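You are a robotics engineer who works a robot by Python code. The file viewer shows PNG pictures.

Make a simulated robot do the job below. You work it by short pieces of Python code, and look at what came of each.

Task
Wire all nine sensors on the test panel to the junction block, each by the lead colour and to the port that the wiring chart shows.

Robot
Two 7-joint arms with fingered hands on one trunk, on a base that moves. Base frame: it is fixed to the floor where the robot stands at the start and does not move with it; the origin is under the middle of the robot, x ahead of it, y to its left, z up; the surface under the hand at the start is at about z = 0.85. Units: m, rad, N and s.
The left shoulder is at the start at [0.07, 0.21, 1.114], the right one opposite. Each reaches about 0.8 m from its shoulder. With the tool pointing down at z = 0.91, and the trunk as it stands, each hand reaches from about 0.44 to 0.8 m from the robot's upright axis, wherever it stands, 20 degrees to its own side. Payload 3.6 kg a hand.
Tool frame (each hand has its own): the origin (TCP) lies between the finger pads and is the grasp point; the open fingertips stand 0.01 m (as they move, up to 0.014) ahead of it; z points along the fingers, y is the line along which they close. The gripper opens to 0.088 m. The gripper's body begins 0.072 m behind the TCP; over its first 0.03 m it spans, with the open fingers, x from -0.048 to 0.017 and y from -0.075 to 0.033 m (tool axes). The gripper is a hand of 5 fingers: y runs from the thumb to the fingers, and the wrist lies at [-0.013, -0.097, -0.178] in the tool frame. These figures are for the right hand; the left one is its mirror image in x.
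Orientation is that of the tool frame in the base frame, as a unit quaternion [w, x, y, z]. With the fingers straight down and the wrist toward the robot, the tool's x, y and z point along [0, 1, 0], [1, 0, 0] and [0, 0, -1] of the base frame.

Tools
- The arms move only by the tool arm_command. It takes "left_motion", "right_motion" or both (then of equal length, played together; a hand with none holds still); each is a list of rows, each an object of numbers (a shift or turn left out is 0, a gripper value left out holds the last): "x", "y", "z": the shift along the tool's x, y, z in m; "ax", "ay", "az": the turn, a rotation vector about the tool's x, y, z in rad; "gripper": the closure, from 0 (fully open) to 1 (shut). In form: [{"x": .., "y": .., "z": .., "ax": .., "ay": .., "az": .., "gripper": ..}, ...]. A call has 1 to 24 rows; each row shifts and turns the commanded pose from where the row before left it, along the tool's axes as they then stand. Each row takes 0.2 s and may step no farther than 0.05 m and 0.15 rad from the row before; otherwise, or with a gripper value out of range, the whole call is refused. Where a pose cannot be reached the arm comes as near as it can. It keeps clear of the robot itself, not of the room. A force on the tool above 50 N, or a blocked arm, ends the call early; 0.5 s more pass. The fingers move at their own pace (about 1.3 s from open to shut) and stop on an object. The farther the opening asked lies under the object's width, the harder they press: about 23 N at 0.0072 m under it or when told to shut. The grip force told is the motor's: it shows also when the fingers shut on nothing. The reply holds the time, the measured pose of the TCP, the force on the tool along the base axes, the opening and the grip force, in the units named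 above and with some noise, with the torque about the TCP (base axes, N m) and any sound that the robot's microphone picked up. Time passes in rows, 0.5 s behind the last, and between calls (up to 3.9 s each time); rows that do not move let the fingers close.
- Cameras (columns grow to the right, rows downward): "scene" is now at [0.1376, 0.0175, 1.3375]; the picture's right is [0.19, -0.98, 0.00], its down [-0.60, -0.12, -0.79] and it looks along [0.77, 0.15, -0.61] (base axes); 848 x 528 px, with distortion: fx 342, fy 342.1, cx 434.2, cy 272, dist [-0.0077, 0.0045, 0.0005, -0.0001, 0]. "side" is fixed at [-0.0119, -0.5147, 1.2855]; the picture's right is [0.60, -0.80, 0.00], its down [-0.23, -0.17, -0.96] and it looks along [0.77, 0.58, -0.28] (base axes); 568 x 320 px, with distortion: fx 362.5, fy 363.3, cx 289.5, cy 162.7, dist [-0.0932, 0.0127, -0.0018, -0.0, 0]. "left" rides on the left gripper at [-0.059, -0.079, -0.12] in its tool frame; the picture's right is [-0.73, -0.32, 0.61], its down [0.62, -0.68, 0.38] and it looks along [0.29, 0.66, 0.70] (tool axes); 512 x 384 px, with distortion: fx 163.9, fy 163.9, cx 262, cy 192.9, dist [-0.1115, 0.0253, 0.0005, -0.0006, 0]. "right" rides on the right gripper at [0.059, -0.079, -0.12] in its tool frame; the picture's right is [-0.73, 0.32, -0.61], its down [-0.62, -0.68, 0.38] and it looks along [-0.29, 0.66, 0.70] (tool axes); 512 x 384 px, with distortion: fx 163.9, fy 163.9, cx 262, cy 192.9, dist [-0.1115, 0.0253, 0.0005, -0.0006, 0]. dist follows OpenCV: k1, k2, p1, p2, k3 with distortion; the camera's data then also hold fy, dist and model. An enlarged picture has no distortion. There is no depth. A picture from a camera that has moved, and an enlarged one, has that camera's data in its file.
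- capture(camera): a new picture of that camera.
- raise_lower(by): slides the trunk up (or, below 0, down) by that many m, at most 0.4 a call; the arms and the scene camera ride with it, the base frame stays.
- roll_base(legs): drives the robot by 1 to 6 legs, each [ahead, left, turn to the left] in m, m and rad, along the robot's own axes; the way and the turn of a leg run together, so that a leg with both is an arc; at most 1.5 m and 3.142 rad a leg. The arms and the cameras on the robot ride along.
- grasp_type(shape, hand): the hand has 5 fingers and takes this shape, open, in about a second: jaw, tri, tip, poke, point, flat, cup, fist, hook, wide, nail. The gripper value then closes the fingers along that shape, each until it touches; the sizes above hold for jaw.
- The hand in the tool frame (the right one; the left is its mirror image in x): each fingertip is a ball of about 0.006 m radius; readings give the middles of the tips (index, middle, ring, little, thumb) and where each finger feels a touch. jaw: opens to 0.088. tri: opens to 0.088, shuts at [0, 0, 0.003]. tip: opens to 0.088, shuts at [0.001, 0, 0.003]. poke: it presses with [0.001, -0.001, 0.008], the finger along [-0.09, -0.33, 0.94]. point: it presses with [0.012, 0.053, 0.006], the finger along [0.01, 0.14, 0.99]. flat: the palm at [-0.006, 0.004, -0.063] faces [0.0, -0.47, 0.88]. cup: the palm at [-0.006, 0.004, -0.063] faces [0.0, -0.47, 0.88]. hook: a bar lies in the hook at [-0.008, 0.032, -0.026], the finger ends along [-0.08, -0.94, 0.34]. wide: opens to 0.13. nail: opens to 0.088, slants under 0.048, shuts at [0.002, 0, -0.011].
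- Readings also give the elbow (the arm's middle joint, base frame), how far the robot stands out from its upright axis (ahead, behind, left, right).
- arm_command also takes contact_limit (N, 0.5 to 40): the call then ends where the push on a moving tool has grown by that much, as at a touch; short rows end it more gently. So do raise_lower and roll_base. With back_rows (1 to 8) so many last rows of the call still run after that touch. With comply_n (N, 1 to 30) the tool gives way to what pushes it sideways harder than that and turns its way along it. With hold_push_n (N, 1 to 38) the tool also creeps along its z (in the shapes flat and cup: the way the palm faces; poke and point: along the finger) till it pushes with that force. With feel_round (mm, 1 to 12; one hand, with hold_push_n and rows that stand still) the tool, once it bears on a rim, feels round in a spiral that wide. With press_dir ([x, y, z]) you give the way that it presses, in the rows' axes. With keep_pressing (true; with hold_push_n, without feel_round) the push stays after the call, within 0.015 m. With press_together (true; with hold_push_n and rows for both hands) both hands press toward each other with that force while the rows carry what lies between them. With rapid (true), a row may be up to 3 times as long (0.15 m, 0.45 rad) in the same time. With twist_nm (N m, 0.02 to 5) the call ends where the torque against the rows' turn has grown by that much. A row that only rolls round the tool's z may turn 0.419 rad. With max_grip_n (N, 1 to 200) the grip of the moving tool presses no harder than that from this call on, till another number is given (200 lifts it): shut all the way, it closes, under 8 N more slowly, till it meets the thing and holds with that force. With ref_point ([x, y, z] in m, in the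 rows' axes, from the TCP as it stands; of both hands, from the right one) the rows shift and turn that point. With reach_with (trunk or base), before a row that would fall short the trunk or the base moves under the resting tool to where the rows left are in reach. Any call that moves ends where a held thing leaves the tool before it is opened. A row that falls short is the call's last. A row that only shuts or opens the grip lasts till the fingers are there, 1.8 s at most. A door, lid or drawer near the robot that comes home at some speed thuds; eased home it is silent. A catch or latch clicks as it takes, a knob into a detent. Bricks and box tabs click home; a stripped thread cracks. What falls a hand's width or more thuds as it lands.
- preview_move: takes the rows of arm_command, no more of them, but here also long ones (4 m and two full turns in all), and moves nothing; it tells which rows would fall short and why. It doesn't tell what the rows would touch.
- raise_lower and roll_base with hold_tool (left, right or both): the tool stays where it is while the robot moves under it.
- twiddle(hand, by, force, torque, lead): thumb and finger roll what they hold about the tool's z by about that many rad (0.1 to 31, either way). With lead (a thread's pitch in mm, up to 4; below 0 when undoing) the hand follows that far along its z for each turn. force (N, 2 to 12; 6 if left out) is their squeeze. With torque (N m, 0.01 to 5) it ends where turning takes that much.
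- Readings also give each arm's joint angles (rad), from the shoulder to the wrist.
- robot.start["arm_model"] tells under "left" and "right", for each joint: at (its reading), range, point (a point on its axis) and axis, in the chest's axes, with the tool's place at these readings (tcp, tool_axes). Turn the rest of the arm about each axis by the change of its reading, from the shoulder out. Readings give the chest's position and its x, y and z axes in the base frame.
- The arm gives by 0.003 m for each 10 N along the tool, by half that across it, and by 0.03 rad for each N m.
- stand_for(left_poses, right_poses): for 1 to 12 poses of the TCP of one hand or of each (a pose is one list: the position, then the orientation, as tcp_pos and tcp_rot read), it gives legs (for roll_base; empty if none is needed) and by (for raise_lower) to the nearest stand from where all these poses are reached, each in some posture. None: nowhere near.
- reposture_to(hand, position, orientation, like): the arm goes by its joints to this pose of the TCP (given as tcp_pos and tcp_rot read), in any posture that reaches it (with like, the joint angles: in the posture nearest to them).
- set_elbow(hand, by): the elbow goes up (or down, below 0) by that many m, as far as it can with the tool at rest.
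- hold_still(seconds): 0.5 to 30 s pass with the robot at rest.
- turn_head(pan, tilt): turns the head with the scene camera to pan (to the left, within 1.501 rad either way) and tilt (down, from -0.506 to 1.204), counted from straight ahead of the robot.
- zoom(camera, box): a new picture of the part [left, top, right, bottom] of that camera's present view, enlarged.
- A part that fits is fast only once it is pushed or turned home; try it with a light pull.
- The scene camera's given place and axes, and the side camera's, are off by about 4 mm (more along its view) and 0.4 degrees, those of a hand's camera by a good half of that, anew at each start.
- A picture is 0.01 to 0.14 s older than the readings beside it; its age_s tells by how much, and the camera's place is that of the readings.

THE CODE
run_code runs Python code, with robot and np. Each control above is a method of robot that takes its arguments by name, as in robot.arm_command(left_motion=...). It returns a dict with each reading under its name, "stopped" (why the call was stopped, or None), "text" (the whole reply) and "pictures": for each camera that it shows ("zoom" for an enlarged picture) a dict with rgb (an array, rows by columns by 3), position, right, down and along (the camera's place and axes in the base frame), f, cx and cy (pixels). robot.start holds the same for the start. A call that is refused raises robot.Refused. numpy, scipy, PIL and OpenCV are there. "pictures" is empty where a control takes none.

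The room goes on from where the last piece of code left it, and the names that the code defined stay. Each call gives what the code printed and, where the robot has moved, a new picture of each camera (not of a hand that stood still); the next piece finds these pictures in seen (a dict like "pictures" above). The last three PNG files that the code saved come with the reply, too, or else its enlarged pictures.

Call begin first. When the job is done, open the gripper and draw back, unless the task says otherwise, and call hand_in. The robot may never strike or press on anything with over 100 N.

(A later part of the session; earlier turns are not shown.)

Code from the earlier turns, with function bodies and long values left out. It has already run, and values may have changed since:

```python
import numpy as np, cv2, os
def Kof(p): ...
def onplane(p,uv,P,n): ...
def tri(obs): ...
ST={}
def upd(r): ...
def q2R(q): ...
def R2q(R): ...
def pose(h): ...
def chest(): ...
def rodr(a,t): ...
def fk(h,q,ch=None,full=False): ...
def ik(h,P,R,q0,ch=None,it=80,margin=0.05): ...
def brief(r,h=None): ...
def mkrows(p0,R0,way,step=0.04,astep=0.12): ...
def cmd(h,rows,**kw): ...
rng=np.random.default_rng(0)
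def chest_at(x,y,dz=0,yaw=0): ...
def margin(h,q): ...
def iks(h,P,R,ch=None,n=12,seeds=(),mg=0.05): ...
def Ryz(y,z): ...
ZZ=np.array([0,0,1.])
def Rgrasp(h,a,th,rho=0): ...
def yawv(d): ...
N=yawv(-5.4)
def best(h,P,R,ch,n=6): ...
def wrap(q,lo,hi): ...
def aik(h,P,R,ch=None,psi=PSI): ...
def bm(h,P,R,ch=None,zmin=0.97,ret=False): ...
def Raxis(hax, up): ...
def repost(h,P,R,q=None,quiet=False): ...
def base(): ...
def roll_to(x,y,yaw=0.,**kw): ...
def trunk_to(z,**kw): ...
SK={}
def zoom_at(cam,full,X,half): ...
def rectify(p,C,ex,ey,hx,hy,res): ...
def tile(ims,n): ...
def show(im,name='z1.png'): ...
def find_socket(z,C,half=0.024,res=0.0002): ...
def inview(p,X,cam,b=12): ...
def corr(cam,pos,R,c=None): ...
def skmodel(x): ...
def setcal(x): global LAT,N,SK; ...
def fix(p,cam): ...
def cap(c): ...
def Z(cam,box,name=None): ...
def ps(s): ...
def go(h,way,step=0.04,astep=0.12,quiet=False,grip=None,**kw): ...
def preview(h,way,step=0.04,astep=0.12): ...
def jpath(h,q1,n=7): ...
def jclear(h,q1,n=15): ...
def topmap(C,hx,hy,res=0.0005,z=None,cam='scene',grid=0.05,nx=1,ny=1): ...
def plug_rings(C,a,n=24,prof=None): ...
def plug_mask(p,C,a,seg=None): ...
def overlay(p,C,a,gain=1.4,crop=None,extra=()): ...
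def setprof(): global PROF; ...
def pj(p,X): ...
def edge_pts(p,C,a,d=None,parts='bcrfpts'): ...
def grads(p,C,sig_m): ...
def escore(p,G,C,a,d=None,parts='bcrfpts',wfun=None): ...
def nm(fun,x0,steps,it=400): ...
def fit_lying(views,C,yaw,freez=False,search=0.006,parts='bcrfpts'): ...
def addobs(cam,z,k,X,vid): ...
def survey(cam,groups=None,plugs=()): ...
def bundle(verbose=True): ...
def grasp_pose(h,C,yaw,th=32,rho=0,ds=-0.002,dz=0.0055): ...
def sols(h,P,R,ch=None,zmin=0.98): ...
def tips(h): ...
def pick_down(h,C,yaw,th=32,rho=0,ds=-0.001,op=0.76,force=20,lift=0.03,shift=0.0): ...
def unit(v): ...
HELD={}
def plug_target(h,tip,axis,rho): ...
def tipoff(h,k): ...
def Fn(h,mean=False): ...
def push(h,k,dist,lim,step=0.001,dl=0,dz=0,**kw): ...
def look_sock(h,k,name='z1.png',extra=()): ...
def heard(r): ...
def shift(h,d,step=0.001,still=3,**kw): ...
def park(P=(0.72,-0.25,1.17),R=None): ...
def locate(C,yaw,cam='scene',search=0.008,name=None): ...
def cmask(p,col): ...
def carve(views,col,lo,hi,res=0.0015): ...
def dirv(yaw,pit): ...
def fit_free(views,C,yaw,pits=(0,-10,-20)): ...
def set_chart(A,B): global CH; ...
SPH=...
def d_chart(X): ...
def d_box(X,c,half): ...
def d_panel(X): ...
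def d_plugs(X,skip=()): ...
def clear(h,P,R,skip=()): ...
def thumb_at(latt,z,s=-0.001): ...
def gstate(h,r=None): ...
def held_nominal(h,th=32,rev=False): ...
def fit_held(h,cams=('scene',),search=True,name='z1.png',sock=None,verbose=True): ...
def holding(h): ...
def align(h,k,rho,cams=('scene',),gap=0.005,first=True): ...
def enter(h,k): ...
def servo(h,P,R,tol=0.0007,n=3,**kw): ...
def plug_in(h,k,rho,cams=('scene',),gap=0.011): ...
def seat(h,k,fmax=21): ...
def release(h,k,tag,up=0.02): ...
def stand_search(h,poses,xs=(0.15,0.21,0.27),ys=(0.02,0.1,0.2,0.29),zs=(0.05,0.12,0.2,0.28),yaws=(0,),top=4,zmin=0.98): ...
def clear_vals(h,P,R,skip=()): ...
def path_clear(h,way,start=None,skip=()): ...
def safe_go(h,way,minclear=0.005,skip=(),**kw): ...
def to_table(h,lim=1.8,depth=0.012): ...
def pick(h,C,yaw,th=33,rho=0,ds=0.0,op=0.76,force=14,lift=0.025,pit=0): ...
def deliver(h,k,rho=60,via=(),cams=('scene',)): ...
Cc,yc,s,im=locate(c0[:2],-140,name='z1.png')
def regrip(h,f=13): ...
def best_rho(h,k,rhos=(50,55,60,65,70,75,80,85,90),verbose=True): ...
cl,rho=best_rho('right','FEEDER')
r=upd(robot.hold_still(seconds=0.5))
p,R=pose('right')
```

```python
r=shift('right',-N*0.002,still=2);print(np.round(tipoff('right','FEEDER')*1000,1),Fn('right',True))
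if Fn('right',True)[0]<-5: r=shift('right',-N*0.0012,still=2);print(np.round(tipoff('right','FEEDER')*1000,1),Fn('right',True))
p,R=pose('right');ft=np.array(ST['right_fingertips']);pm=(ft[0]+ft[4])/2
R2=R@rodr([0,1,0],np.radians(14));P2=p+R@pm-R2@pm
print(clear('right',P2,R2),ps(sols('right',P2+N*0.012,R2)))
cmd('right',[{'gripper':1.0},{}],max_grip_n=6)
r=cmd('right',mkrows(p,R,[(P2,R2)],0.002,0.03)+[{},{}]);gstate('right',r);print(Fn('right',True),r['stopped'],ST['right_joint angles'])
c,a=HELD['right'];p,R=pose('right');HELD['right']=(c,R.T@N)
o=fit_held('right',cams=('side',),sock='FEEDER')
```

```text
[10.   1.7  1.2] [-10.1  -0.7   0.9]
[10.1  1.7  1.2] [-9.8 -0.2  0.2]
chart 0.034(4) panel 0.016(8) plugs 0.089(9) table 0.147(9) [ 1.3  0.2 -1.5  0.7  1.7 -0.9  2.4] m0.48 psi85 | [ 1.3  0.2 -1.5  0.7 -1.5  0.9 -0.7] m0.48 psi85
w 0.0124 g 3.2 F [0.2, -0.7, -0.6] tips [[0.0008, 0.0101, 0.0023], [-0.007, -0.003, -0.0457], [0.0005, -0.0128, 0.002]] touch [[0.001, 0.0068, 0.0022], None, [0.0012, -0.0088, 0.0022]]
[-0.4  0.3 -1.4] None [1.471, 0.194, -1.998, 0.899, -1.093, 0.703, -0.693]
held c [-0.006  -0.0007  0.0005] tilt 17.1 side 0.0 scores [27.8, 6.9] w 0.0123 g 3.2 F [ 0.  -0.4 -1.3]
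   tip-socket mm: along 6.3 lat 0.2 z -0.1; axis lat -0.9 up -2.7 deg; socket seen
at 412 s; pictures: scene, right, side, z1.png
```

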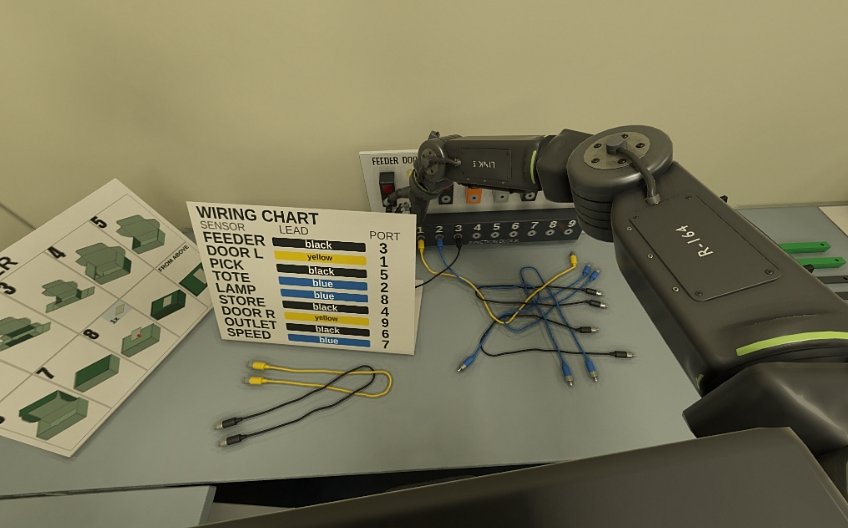

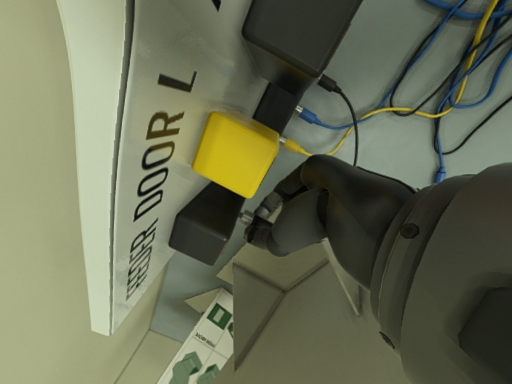

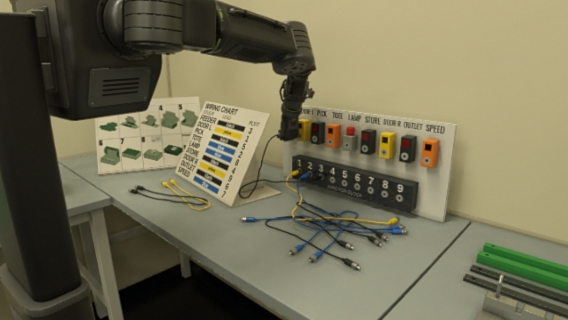

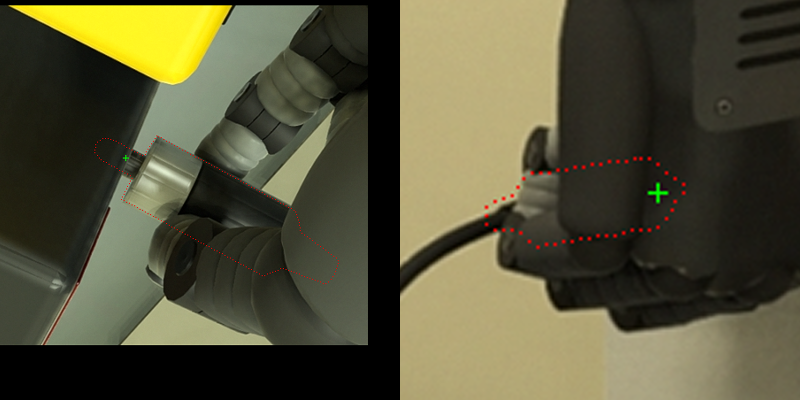

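```python
def seat(h,k,fmax=21):
    for i in range(9):
        r=shift(h,N*(0.004 if i==0 else 0.0025),step=0.0015,still=2,max_grip_n=21+float(rng.uniform(0,0.5)));F=Fn(h,True)
        short='out of reach' in r['text']
        print('  seat',np.round(tipoff(h,k)*1000,1),F,'w',ST[h+'_width'],'g',ST[h+'_gripper_force'],heard(r),r['stopped'] or '','SHORT' if short else '')
        if any('snap' in s for s in heard(r)): return True
        if F[0]<-fmax or r['stopped'] or tipoff(h,k)[0]>0.016 or short: break
    return False
r=cmd('right',[{'gripper':1.0},{},{}],max_grip_n=20);gstate('right',r)
ok=seat('right','FEEDER');look_sock('right','FEEDER','z1.png')
if ok:
    p,R=pose('right');out=unit(-R[:,2]-N*(-R[:,2]@N));print(path_clear('right',[(p+out*0.06-N*0.03,R)]))
    show(release('right','FEEDER','KA',up=-0.015),'z2.png')
```

```text
w 0.0104 g 9.2 F [-0.1, -0.3, -1.6] tips [[0.0006, 0.009, 0.0032], [-0.0071, -0.0014, -0.048], [0.0008, -0.0117, 0.0023]] touch [[0.0016, 0.0062, 0.0033], None, [0.0014, -0.0079, 0.002]]
  seat [ 9.2 -0.3 -0.2] [-6.3 -1.1 -2.1] w 0.0081 g 21.2 []  
  seat [10.3 -0.3  0.6] [-8.8 -1.3 -2.8] w 0.0081 g 21.4 []  
  seat [12.6 -0.7 -0.6] [-9.1 -1.5 -2.9] w 0.008 g 21.4 ['heard: snap']  
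[0.0345 0.0082 0.0889 0.1492]
pull test [(np.float64(12.4), -5.9, []), (np.float64(11.7), -3.3, []), (np.float64(11.2), -0.9, []), (np.float64(9.2), 1.3, []), (np.float64(9.5), 3.3, [])]
at 428 s; pictures: scene, right, side, z1.png, z2.png
```

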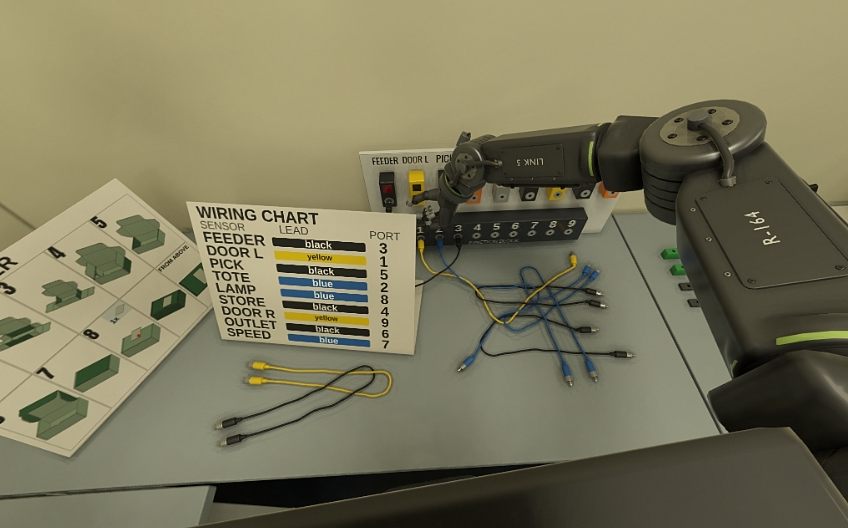

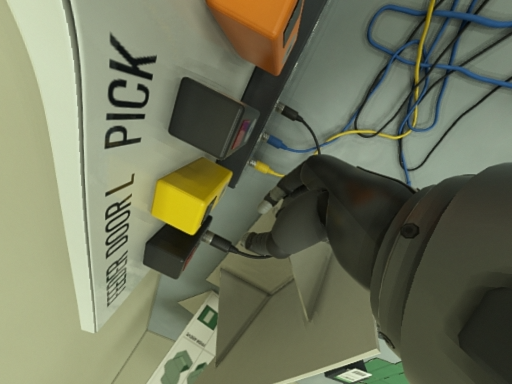

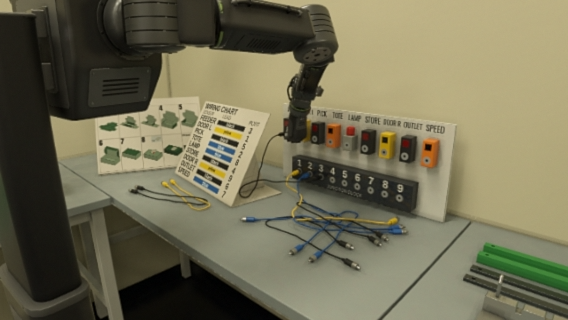

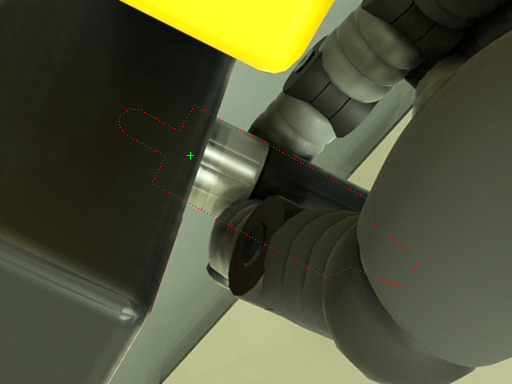

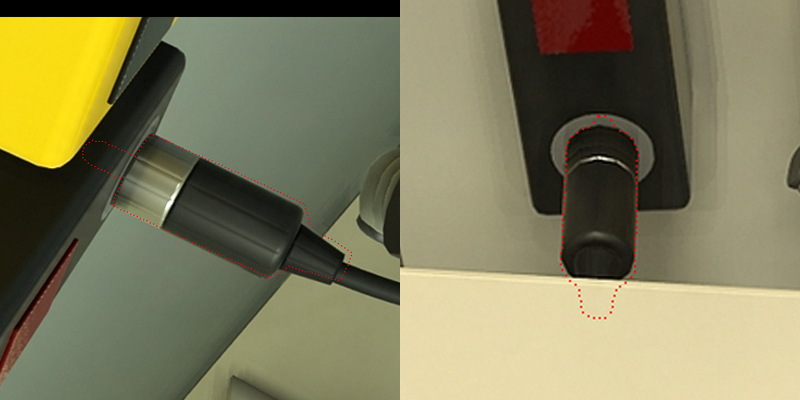

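```python
p,R=pose('right');go('right',[(np.array([0.84,0.05,1.04]),R)],quiet=True);park((0.72,-0.28,1.2))
roll_to(0.26,0.08);trunk_to(1.27);upd(robot.turn_head(pan=-0.25,tilt=0.95));upd(robot.hold_still(seconds=0.5))
show(topmap([0.72,-0.055],0.185,0.225,res=0.0003,nx=3,ny=3,z=0.855),'z1.png')
```

```text
t=433.3 stopped=None
 right pos [ 0.7204 -0.2742  1.1963] F [1.0, -0.6, -0.6] T [-0.02, 0.0, -0.02] w 0.0235 g 0.0 q [ 2.37  1.48 -2.48  1.23 -0.82  1.41 -1.81] elb [ 0.38 -0.3   1.36]
 EX: right hand out of reach, approached as far as the arm can: row 11 (row 11: joint 3, 6 at its end (1 is at the shoulder); short by 0.006 m and 0.0 rad) | right joints allow a turn about the tool's z of: [0.0, -1.222]
  err 0.0069 m 0.005 rad
base [0.257  0.0783 0.002 ] chest [0.2582, 0.078, 1.341] None
chest [0.2586, 0.0783, 1.2707] None
at 438 s; pictures: scene, right, left, side, z1.png
```

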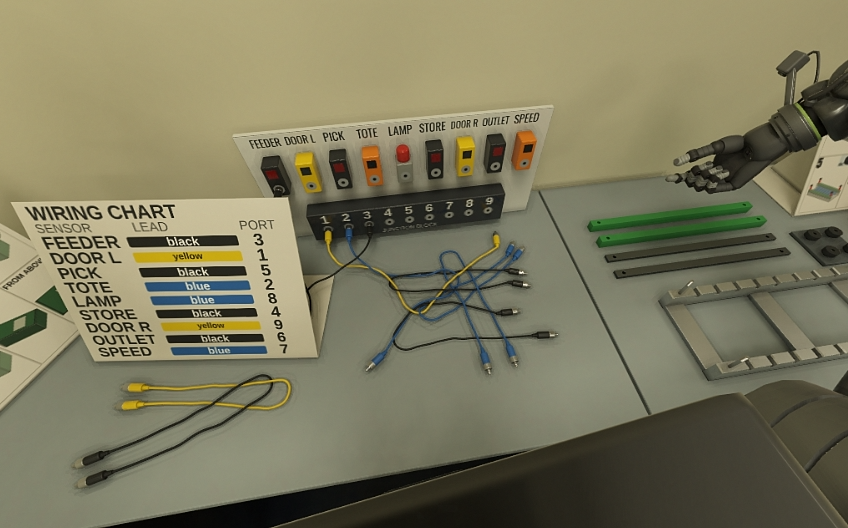

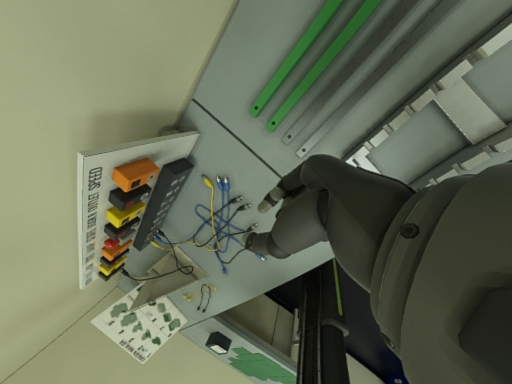

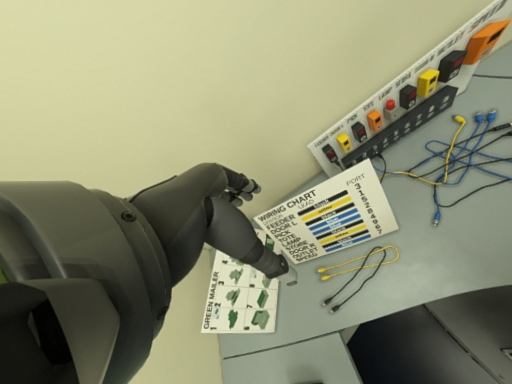

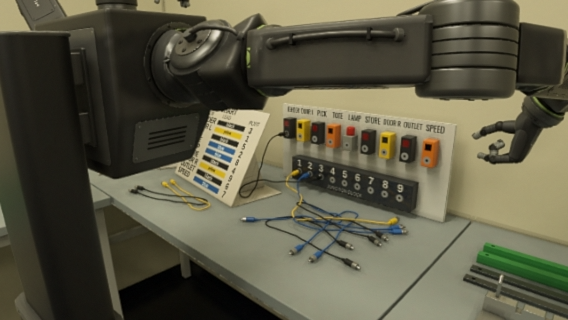

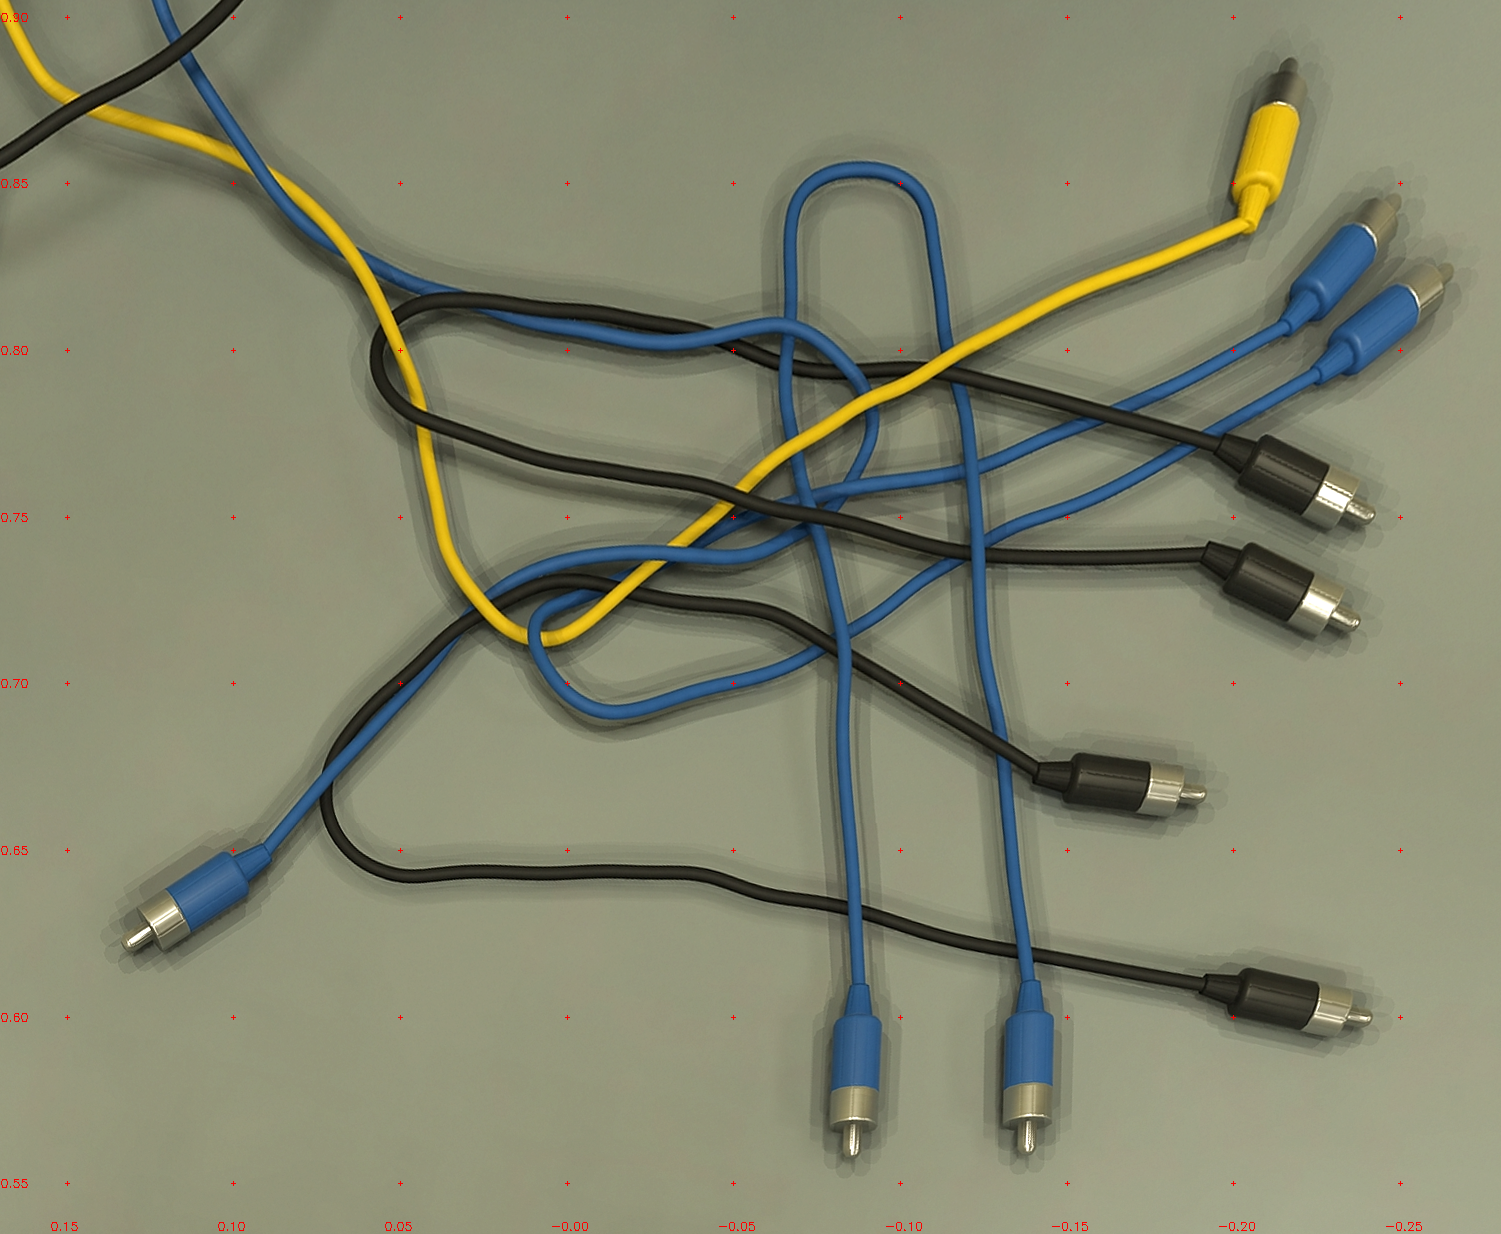

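```python
Cc,yc,s,im=locate([0.858,-0.21],-12,name='z1.png')
trunk_to(1.28);roll_to(0.265,0.19);upd(robot.turn_head(pan=-0.15,tilt=0.85))
Rg=Rgrasp('right',yawv(yc),33,2);Pg=Cc-Rg@np.array([0,0,0.0026]);print(ps(sols('right',Pg,Rg)),clear('right',Pg,Rg))
for rho in(60,70,80): print(rho,ps(sols('right',SK['DOORL']-N*0.015,Rgrasp('right',N,33,rho))),clear('right',SK['DOORL']-N*0.05,Rgrasp('right',N,33,rho)))
way=[(np.array([0.8,-0.22,1.0]),Rgrasp('right',yawv(0),33,40)),(Pg+np.array([-0.01,0,0.04]),Rg)]
print(preview('right',way+[(Pg,Rg)]))
r=safe_go('right',way,grip=0.76)
```

```text
plug scene [ 0.8554 -0.2083] yaw -14.6 score 35
chest [0.2583, 0.0773, 1.2797] None
base [ 0.2661  0.1927 -0.003 ] chest [0.2668, 0.1866, 1.2788] None
[ 1.1  0.7 -1.7  1.2  0.5 -1.3  2.9] m0.06 psi100 | [ 1.4  0.6 -2.2  1.2 -2.3  1.2  0. ] m0.24 psi125 chart 0.241(3) panel 0.043(0) plugs 0.178(3) table 0.005(10)
60 [ 1.   0.3 -0.9  1.3  0.7 -1.3  2.9] m0.13 psi50 | [ 1.6  0.4 -1.9  1.3 -1.8  0.8  0.1] m0.63 psi105 chart 0.019(5) panel 0.051(8) plugs 0.070(7) table 0.145(9)
70 [ 0.9  0.2 -0.7  1.3  0.7 -1.2  2.8] m0.20 psi40 | [ 1.5  0.4 -1.8  1.3 -1.8  0.7  0.1] m0.76 psi100 chart 0.030(5) panel 0.052(8) plugs 0.075(7) table 0.140(9)
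80 [ 0.8  0.2 -0.6  1.3  0.8 -1.1  2.7] m0.28 psi35 | [ 1.4  0.5 -1.7  1.3 -1.8  0.5 -0. ] m0.85 psi95 chart 0.041(5) panel 0.054(8) plugs 0.073(10) table 0.135(9)
every row is in reach
right fingertips at the last pose, as now bent (base frame): [[0.851, -0.227, 0.856], [0.828, -0.2, 0.889], [0.814, -0.193, 0.887], [0.804, -0.189, 0.887], [0.861, -0.191, 0.857]]
t=446.2 stopped=None
 right pos [ 0.8458 -0.2086  0.899 ] F [-0.5, 0.0, -1.4] T [-0.03, 0.0, 0.0] w 0.0211 g 0.0 q [ 1.48  0.73 -2.24  1.42 -2.34  1.27  0.02] elb [ 0.57 -0.21  1.24]
 EX: right joints allow a turn about the tool's z of: [6.283, -0.698]
  err 0.0019 m 0.005 rad
at 446 s; pictures: scene, right, left, side, z1.png
```

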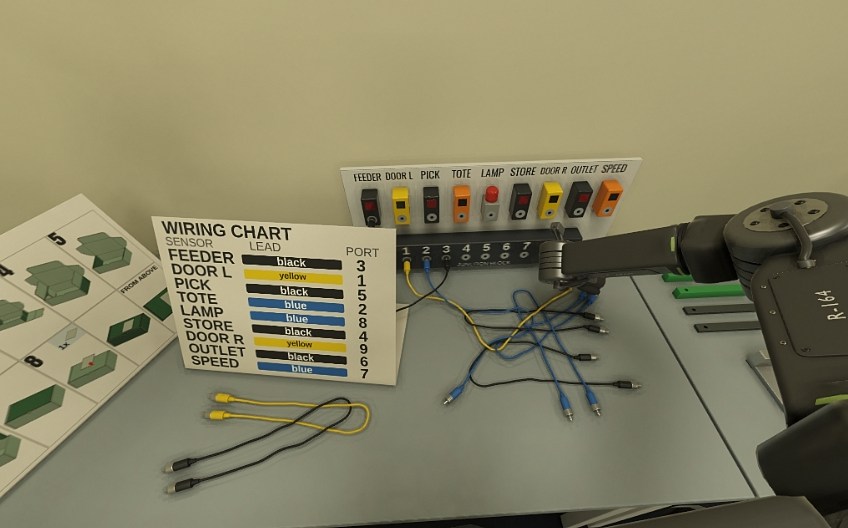

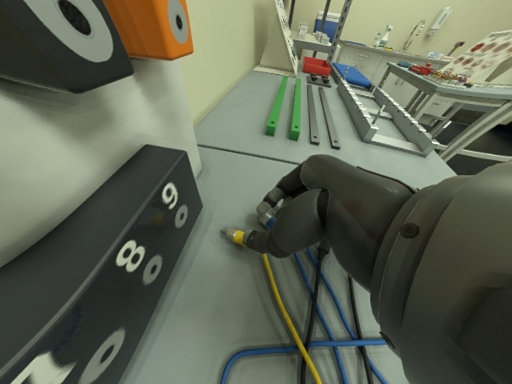

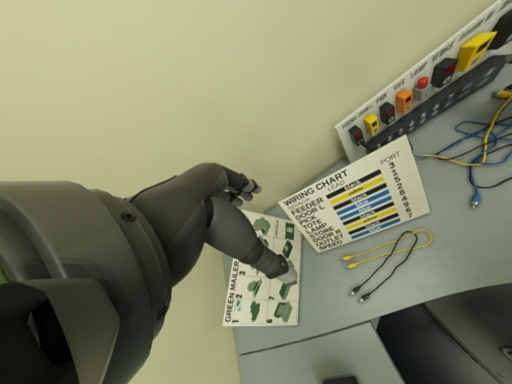

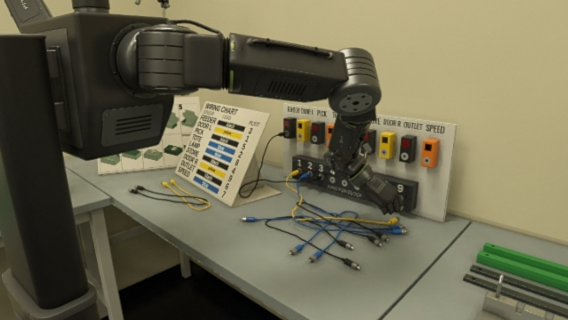

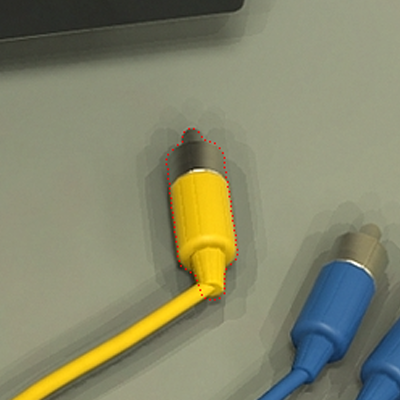

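```python
def st(h,r,tag=''):
    print(tag,np.round(pose(h)[0],3),'F',ST[h+'_force'],'w',ST[h+'_width'],'g',ST[h+'_gripper_force'],(r['stopped'] or '')[:70],heard(r))
ok=pick('right',Cc,yc,33,2,op=0.78,force=20,ds=0.001)
if ok:
    way=[(np.array([0.84,-0.15,0.95]),Rgrasp('right',dirv(-10,10),33,35)),(np.array([0.84,-0.04,0.99]),Rgrasp('right',dirv(10,20),33,55))]
    r=safe_go('right',way,step=0.025,astep=0.13,quiet=True);st('right',r)
    for P,yw,pt in(([0.855,0.03,1.01],30,25),([0.87,0.08,1.025],35,25)):
        if not(r and r['ok'] and holding('right')):break
        r=safe_go('right',[(np.array(P),Rgrasp('right',dirv(yw,pt),33,55))],step=0.015,astep=0.1,quiet=True)
        if r: st('right',r)
    o=fit_held('right')
```

```text
down: tips z [0.8581 0.8598] mid-plug mm (along,lat,z) [0.8 0.9 2. ] F [0.0, 0.4, -0.1] touch None
w 0.0101 g 8.2 F [-0.1, 0.7, 0.3] tips [[0.0007, 0.0106, 0.0027], [-0.0076, -0.0027, -0.0483], [0.0001, -0.0102, 0.0019]] touch [[0.0001, 0.0086, 0.0023], None, [0.0002, -0.0057, 0.0021]]
 [ 0.84  -0.04   0.992] F [0.1, 0.3, 0.9] w 0.0095 g 9.3  []
 [0.854 0.03  1.008] F [-0.2, -0.2, 0.4] w 0.01 g 9.2  []
 [0.871 0.08  1.025] F [0.7, -0.2, 0.0] w 0.01 g 8.7  []
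held c [-0.001   0.0006  0.0025] tilt 34.0 side -3.0 scores [34.8, 33.9] w 0.0100 g 9.1 F [ 0.1  0.1 -0.1]
at 461 s; pictures: scene, right, side, z1.png
```

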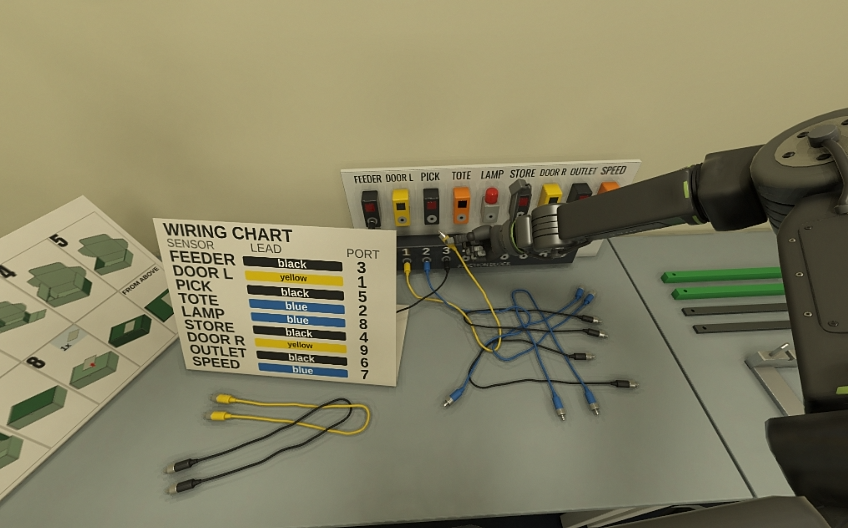

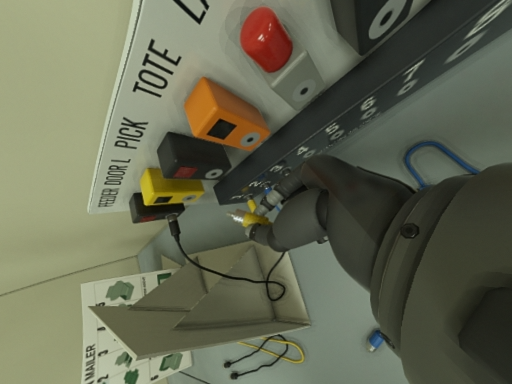

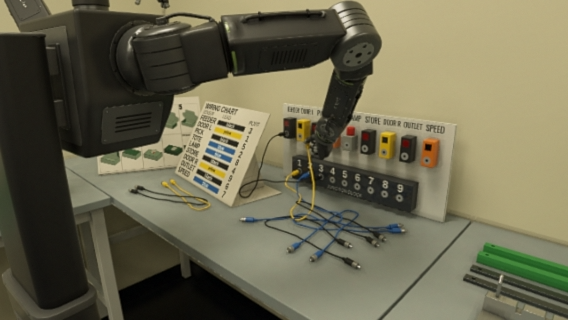

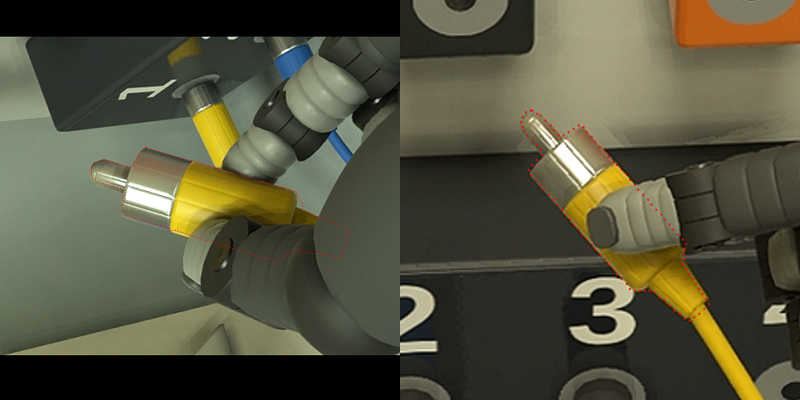

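```python
for P,yw,pt in(([0.89,0.125,1.04],35,25),([0.905,0.168,1.055],35,25)):
    r=safe_go('right',[(np.array(P),Rgrasp('right',dirv(yw,pt),33,55))],step=0.015,astep=0.1,quiet=True)
    if r: st('right',r)
    if not(r and r['ok'] and holding('right')):break
else:
    if np.linalg.norm(ST['right_force'])<2.5:
        if deliver('right','DOORL',68): show(release('right','DOORL','yB',up=-0.01),'z2.png')
```

```text
[0.891 0.124 1.041] F [0.2, 0.4, -0.6] w 0.0098 g 9.0  []
 [0.904 0.168 1.054] F [-1.6, -0.9, -0.7] w 0.0097 g 9.3  []
held c [-0.0013  0.0017  0.0035] tilt 39.3 side -5.6 scores [38.0, 17.1] w 0.0096 g 9.2 F [-0.  -0.3 -0.1]
   tip-socket mm: along -14.6 lat 4.8 z 1.1; axis lat 6.5 up 0.6 deg; socket seen right(0.0,0.2) scene(0.1,-0.2)
chart 0.032(5) panel 0.029(8) plugs 0.059(10) table 0.145(9)
  aimed [-4.   0.6 -0.5]
push: tip [ 0.0037  0.0002 -0.0011] F [-1.1 -0.1 -1.3] w 0.0085 stopped in row 6 (right hand): the force on the tool changed by as much as was asked; the commanded pose now lies on the row's line, as far along as the tool got
entered True
  seat [ 6.2 -1.   0. ] [-6.5 -1.9 -1.8] w 0.0081 g 21.2 []  
  seat [ 8.5 -1.9 -0.4] [-9.1 -1.8 -2. ] w 0.008 g 21.4 []  
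  seat [ 9.9 -0.6 -0.5] [-11.2  -2.1  -2. ] w 0.008 g 20.8 []  
  seat [10.2 -0.6 -0.9] [-13.4  -1.5  -2. ] w 0.0081 g 21.1 []  
  seat [13.  -0.1 -0.7] [-12.5  -2.   -0.7] w 0.008 g 21.0 ['heard: snap']  
snap True
pull test [(np.float64(12.5), -9.9, []), (np.float64(12.1), -3.9, []), (np.float64(11.6), -1.4, []), (np.float64(12.5), 2.5, [])]
at 490 s; pictures: scene, right, side, z1.png, z2.png
```

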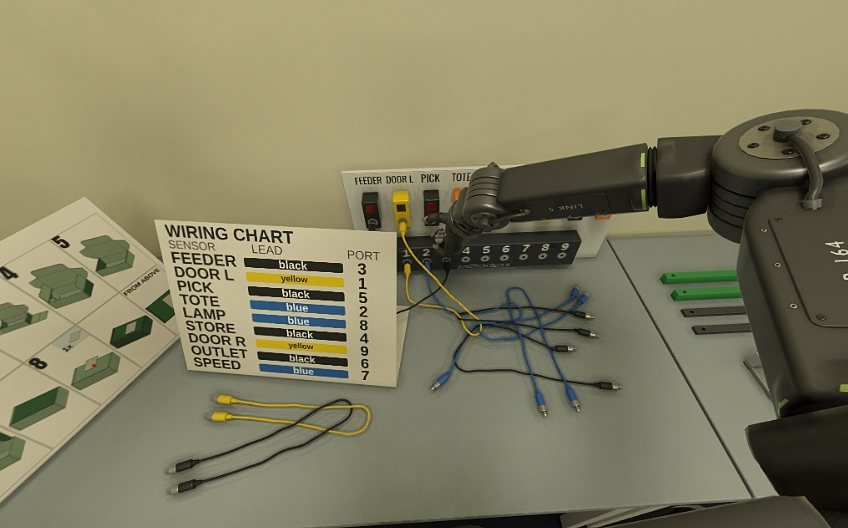

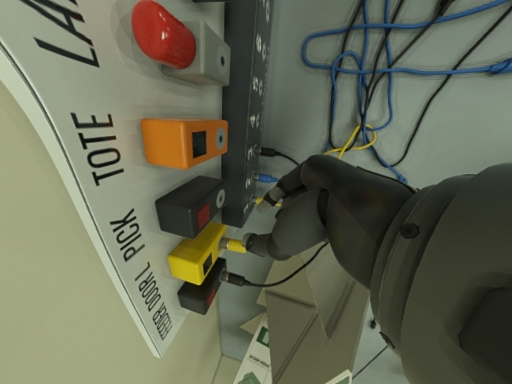

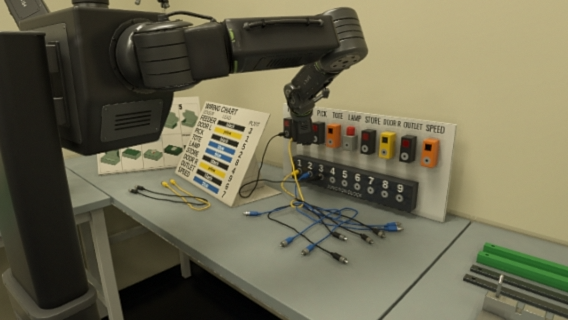

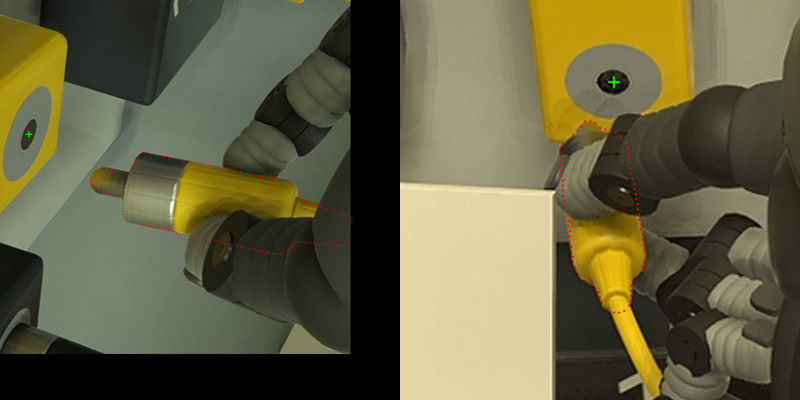

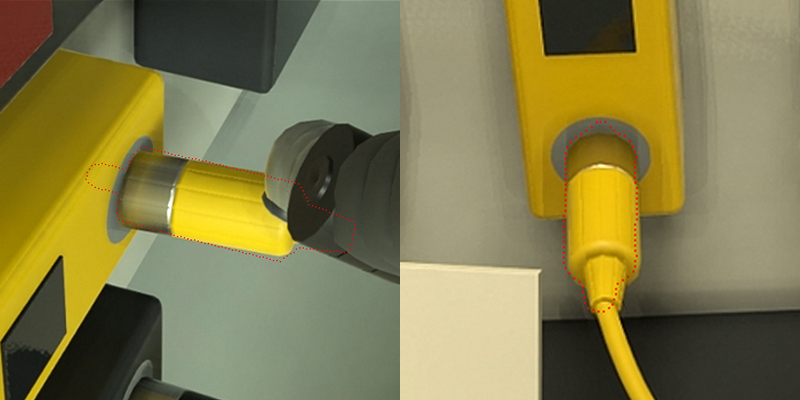

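```python
def park(P=(0.70,-0.27,1.14)):
    p,R0=pose('right');R=Rgrasp('right',yawv(20),32,70);P=np.array(P)+np.array([0,base()[1]-0.15,0])
    way=[(np.array([min(p[0],0.82),p[1]-0.04,max(p[2],1.03)]),R0),(P,R)]
    return go('right',way,quiet=True)
park();upd(robot.hold_still(seconds=0.5))
show(topmap([0.76,-0.035],0.19,0.225,res=0.0004,nx=2,ny=2,z=0.855),'z1.png')
```

```text
at 494 s; pictures: scene, right, side, z1.png
```

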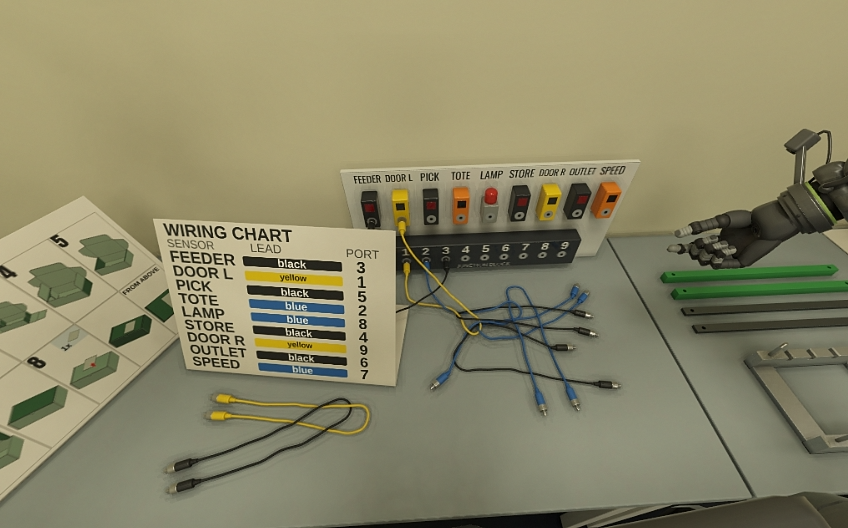

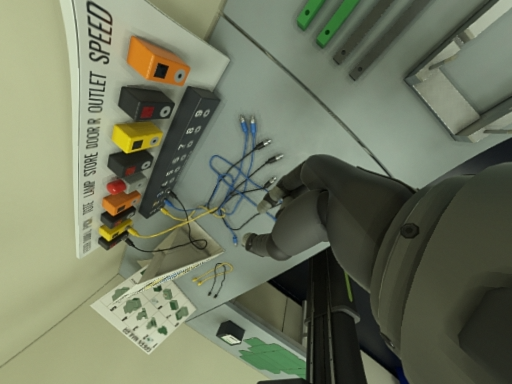

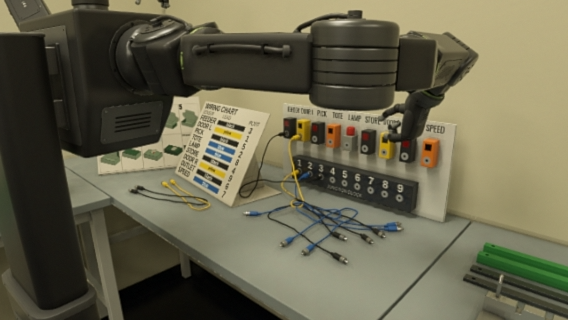

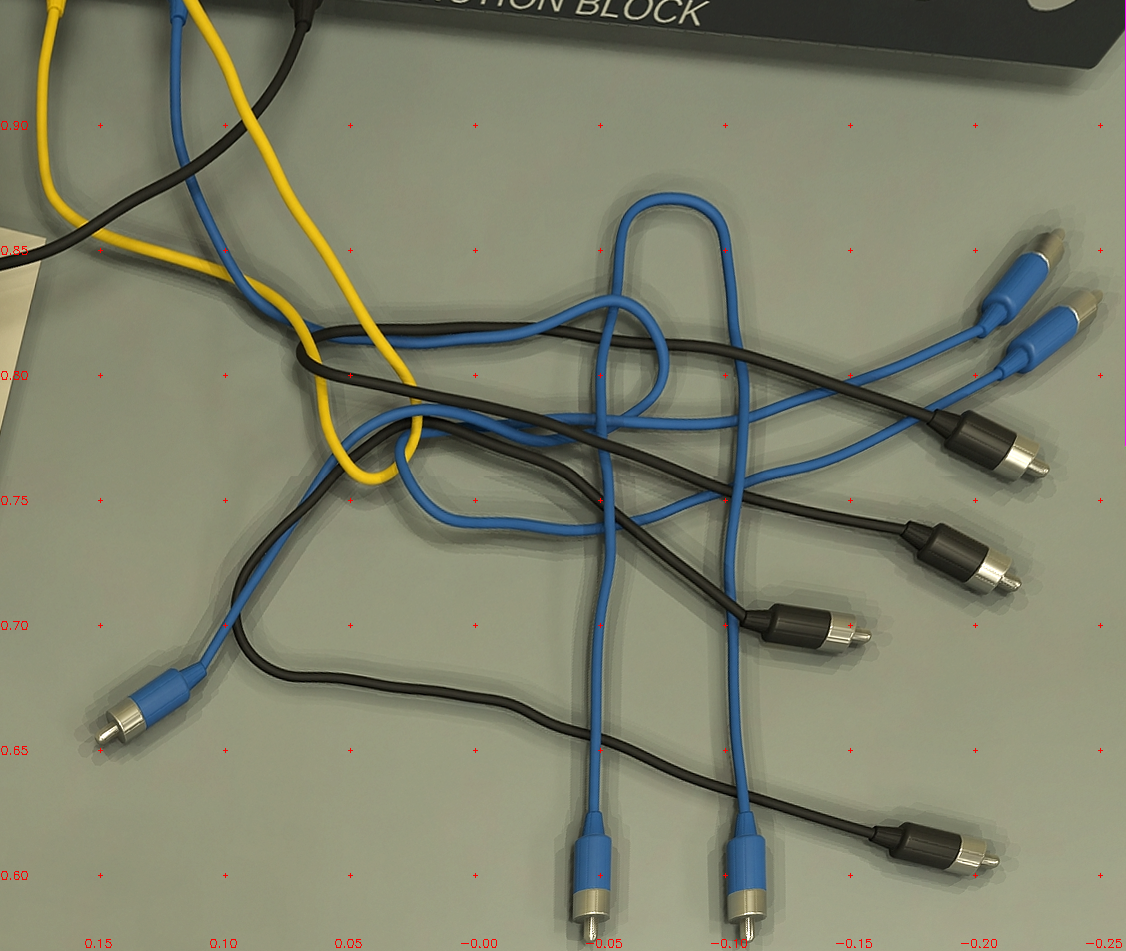

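```python
Cc,yc,s,im=locate([0.775,-0.203],-117,name='z1.png')
def Rrev(a,th,rho=0): return Rgrasp('left',a,th,-rho)   # right hand, pin toward the little finger; rho>0 leans the hand to the right
for th in(25,40):
    Rg=Rrev(yawv(yc),th);Pg=Cc-Rg@np.array([0,0,0.0026])
    print(th,'pick',ps(sols('right',Pg,Rg)),clear('right',Pg,Rg))
    for yw in(-60,20):
        Rs=Rrev(yawv(yw),th);print('   put',yw,ps(sols('right',[0.865,-0.15,0.86],Rs)),clear('right',np.array([0.865,-0.15,0.86]),Rs))
    for rho in(0,20,40):
        Rs=Rrev(N,th,rho);P=SK['4']-N*0.02;print('   ins',rho,ps(sols('right',P,Rs)),clear('right',P,Rs))
print(ST['right_joint angles'])
```

```text
plug scene [ 0.7731 -0.1997] yaw -113.2 score 38
25 pick [ 1.4  0.9 -2.2  1.6  0.6 -1.2  1.6] m0.26 psi119 | [ 1.4  0.9 -2.2  1.6 -2.6  1.2 -1.6] m0.26 psi119 chart 0.242(0) panel 0.089(8) plugs 0.186(0) table 0.023(8)
   put -60 [ 1.   0.9 -1.6  1.4  0.5 -0.5  0.4] m0.91 psi100 | [ 1.   0.9 -1.6  1.4 -2.6  0.5 -2.7] m0.26 psi100 chart 0.278(0) panel 0.010(10) plugs 0.178(6) table 0.024(8)
   put 20 none | none chart 0.336(9) panel 0.023(5) plugs 0.183(10) table 0.024(8)
   ins 0 [ 1.2  0.6 -1.5  1.   1.9 -0.6 -1.5] m0.78 psi90 | [ 1.2  0.6 -1.5  1.  -1.2  0.6  1.6] m0.78 psi90 chart 0.177(5) panel -0.008(10) plugs 0.010(8) table 0.069(8)
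   ins 20 [ 0.9  0.5 -1.1  0.9  2.2 -0.8 -1.9] m0.61 psi70 | [ 0.9  0.5 -1.1  0.9 -0.9  0.8  1.2] m0.61 psi70 chart 0.195(6) panel -0.004(10) plugs 0.024(8) table 0.065(7)
   ins 40 [ 0.9  0.3 -0.3  0.3  1.9 -1.2 -2.3] m0.09 psi25 | [ 0.9  0.3 -0.3  0.3 -1.2  1.2  0.9] m0.09 psi25 chart 0.202(8) panel -0.006(10) plugs 0.037(8) table 0.047(0)
40 pick [ 1.5  0.6 -2.4  1.5  0.7 -1.3  1.6] m0.11 psi130 | [ 1.5  0.6 -2.4  1.5 -2.4  1.3 -1.6] m0.11 psi130 chart 0.217(3) panel 0.087(8) plugs 0.164(0) table 0.018(8)
   put -60 [ 1.1  0.9 -1.8  1.4  0.1 -0.7  0.8] m0.71 psi105 | none chart 0.260(3) panel 0.018(10) plugs 0.165(6) table 0.019(8)
   put 20 [ 0.9  0.6 -1.   0.4  2.2 -1.3 -2.8] m0.13 psi75 | [ 0.9  0.6 -1.   0.4 -1.   1.3  0.3] m0.13 psi75 chart 0.337(9) panel 0.041(10) plugs 0.189(10) table 0.019(8)
   ins 0 [ 1.   0.7 -1.4  1.2  1.6 -0.4 -1.4] m0.99 psi85 | [ 1.   0.7 -1.4  1.2 -1.5  0.4  1.7] m0.99 psi85 chart 0.170(5) panel 0.004(10) plugs 0.006(8) table 0.064(8)
   ins 20 [ 0.7  0.6 -0.8  1.1  2.  -0.6 -2.1] m0.81 psi59 | [ 0.7  0.6 -0.8  1.1 -1.1  0.6  1.1] m0.84 psi59 chart 0.187(6) panel 0.006(10) plugs 0.019(8) table 0.059(0)
   ins 40 [ 0.6  0.4 -0.5  0.8  2.3 -0.9 -2.4] m0.52 psi40 | [ 0.6  0.4 -0.6  0.8 -0.7  0.8  0.7] m0.55 psi50 chart 0.198(8) panel 0.004(10) plugs 0.031(8) table 0.023(0)
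[1.963, 1.634, -1.941, 1.627, -0.99, 1.342, -1.513]
at 494 s; pictures: z1.png
```

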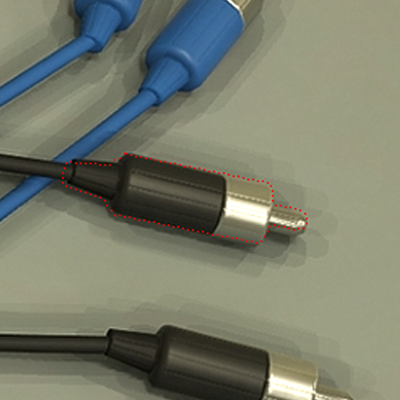

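```python
Ps=np.array([0.862,-0.15,0.86])
for th in(15,30):
    for yw in(0,15):
        Rg=Rrev(yawv(yc),th);print('rev',th,yw);stand_search('right',[(Cc+ZZ*0.002,Rg),(Ps,Rrev(yawv(yw),th))],xs=(0.2,0.267),ys=(0.03,0.1,0.19),zs=(0.05,0.12,0.2),top=2)
```

```text
rev 15 0
   (np.float64(0.31), (0.267, 0.19, 0.12, 0), [(array([ 1.4,  1.1, -2. ,  1.8,  0.6, -1.1,  1.5]), 110), (array([ 1.4,  0.7, -2. ,  0.8, -0.4,  1. ,  1. ]), 119)])
   (np.float64(0.3), (0.267, 0.1, 0.2, 0), [(array([ 1.4,  0.7, -2.2,  1.6,  0.6, -1.1,  1.8]), 119), (array([ 1. ,  0.6, -1.4,  0.7,  2.2, -0.9, -2. ]), 90)])
rev 15 15
   (np.float64(0.22), (0.267, 0.03, 0.2, 0), [(array([ 1.4,  0.5, -2.3,  1.6,  0.6, -1.2,  1.9]), 119), (array([ 1. ,  0.3, -1.1,  0.5,  1.9, -1.2, -2.1]), 70)])
   (np.float64(0.22), (0.267, 0.1, 0.12, 0), [(array([ 1.6,  0.8, -2.3,  1.8, -2.5,  1.2, -1.4]), 119), (array([ 1.4,  0.6, -2.1,  0.8, -0.4,  1. ,  0.9]), 119)])
rev 30 0
   (np.float64(0.22), (0.267, 0.19, 0.2, 0), [(array([ 1.3,  0.8, -2.2,  1.5,  0.5, -1.2,  1.6]), 119), (array([ 0.8,  0.7, -1.1,  0.7,  2.1, -0.9, -2.3]), 80)])
   (np.float64(0.18), (0.2, 0.19, 0.05, 0), [(array([ 1.7,  0.8, -2.3,  1.5,  0.9, -1.2,  1.3]), 119), (array([ 1.4,  0.7, -1.9,  0.7, -0.5,  0.9,  0.9]), 110)])
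rev 30 15
   (np.float64(0.15), (0.2, 0.1, 0.05, 0), [(array([ 1.8,  0.5, -2.4,  1.5,  1. , -1.3,  1.5]), 130), (array([ 1.5,  0.6, -2.1,  0.7, -0.3,  1. ,  0.7]), 119)])
   (np.float64(0.15), (0.267, 0.1, 0.2, 0), [(array([ 1.4,  0.5, -2.4,  1.5,  0.8, -1.2,  1.8]), 130), (array([ 1. ,  0.6, -1.4,  0.7,  2.3, -0.9, -2.4]), 90)])
at 494 s; pictures: none, as the robot has not moved
```

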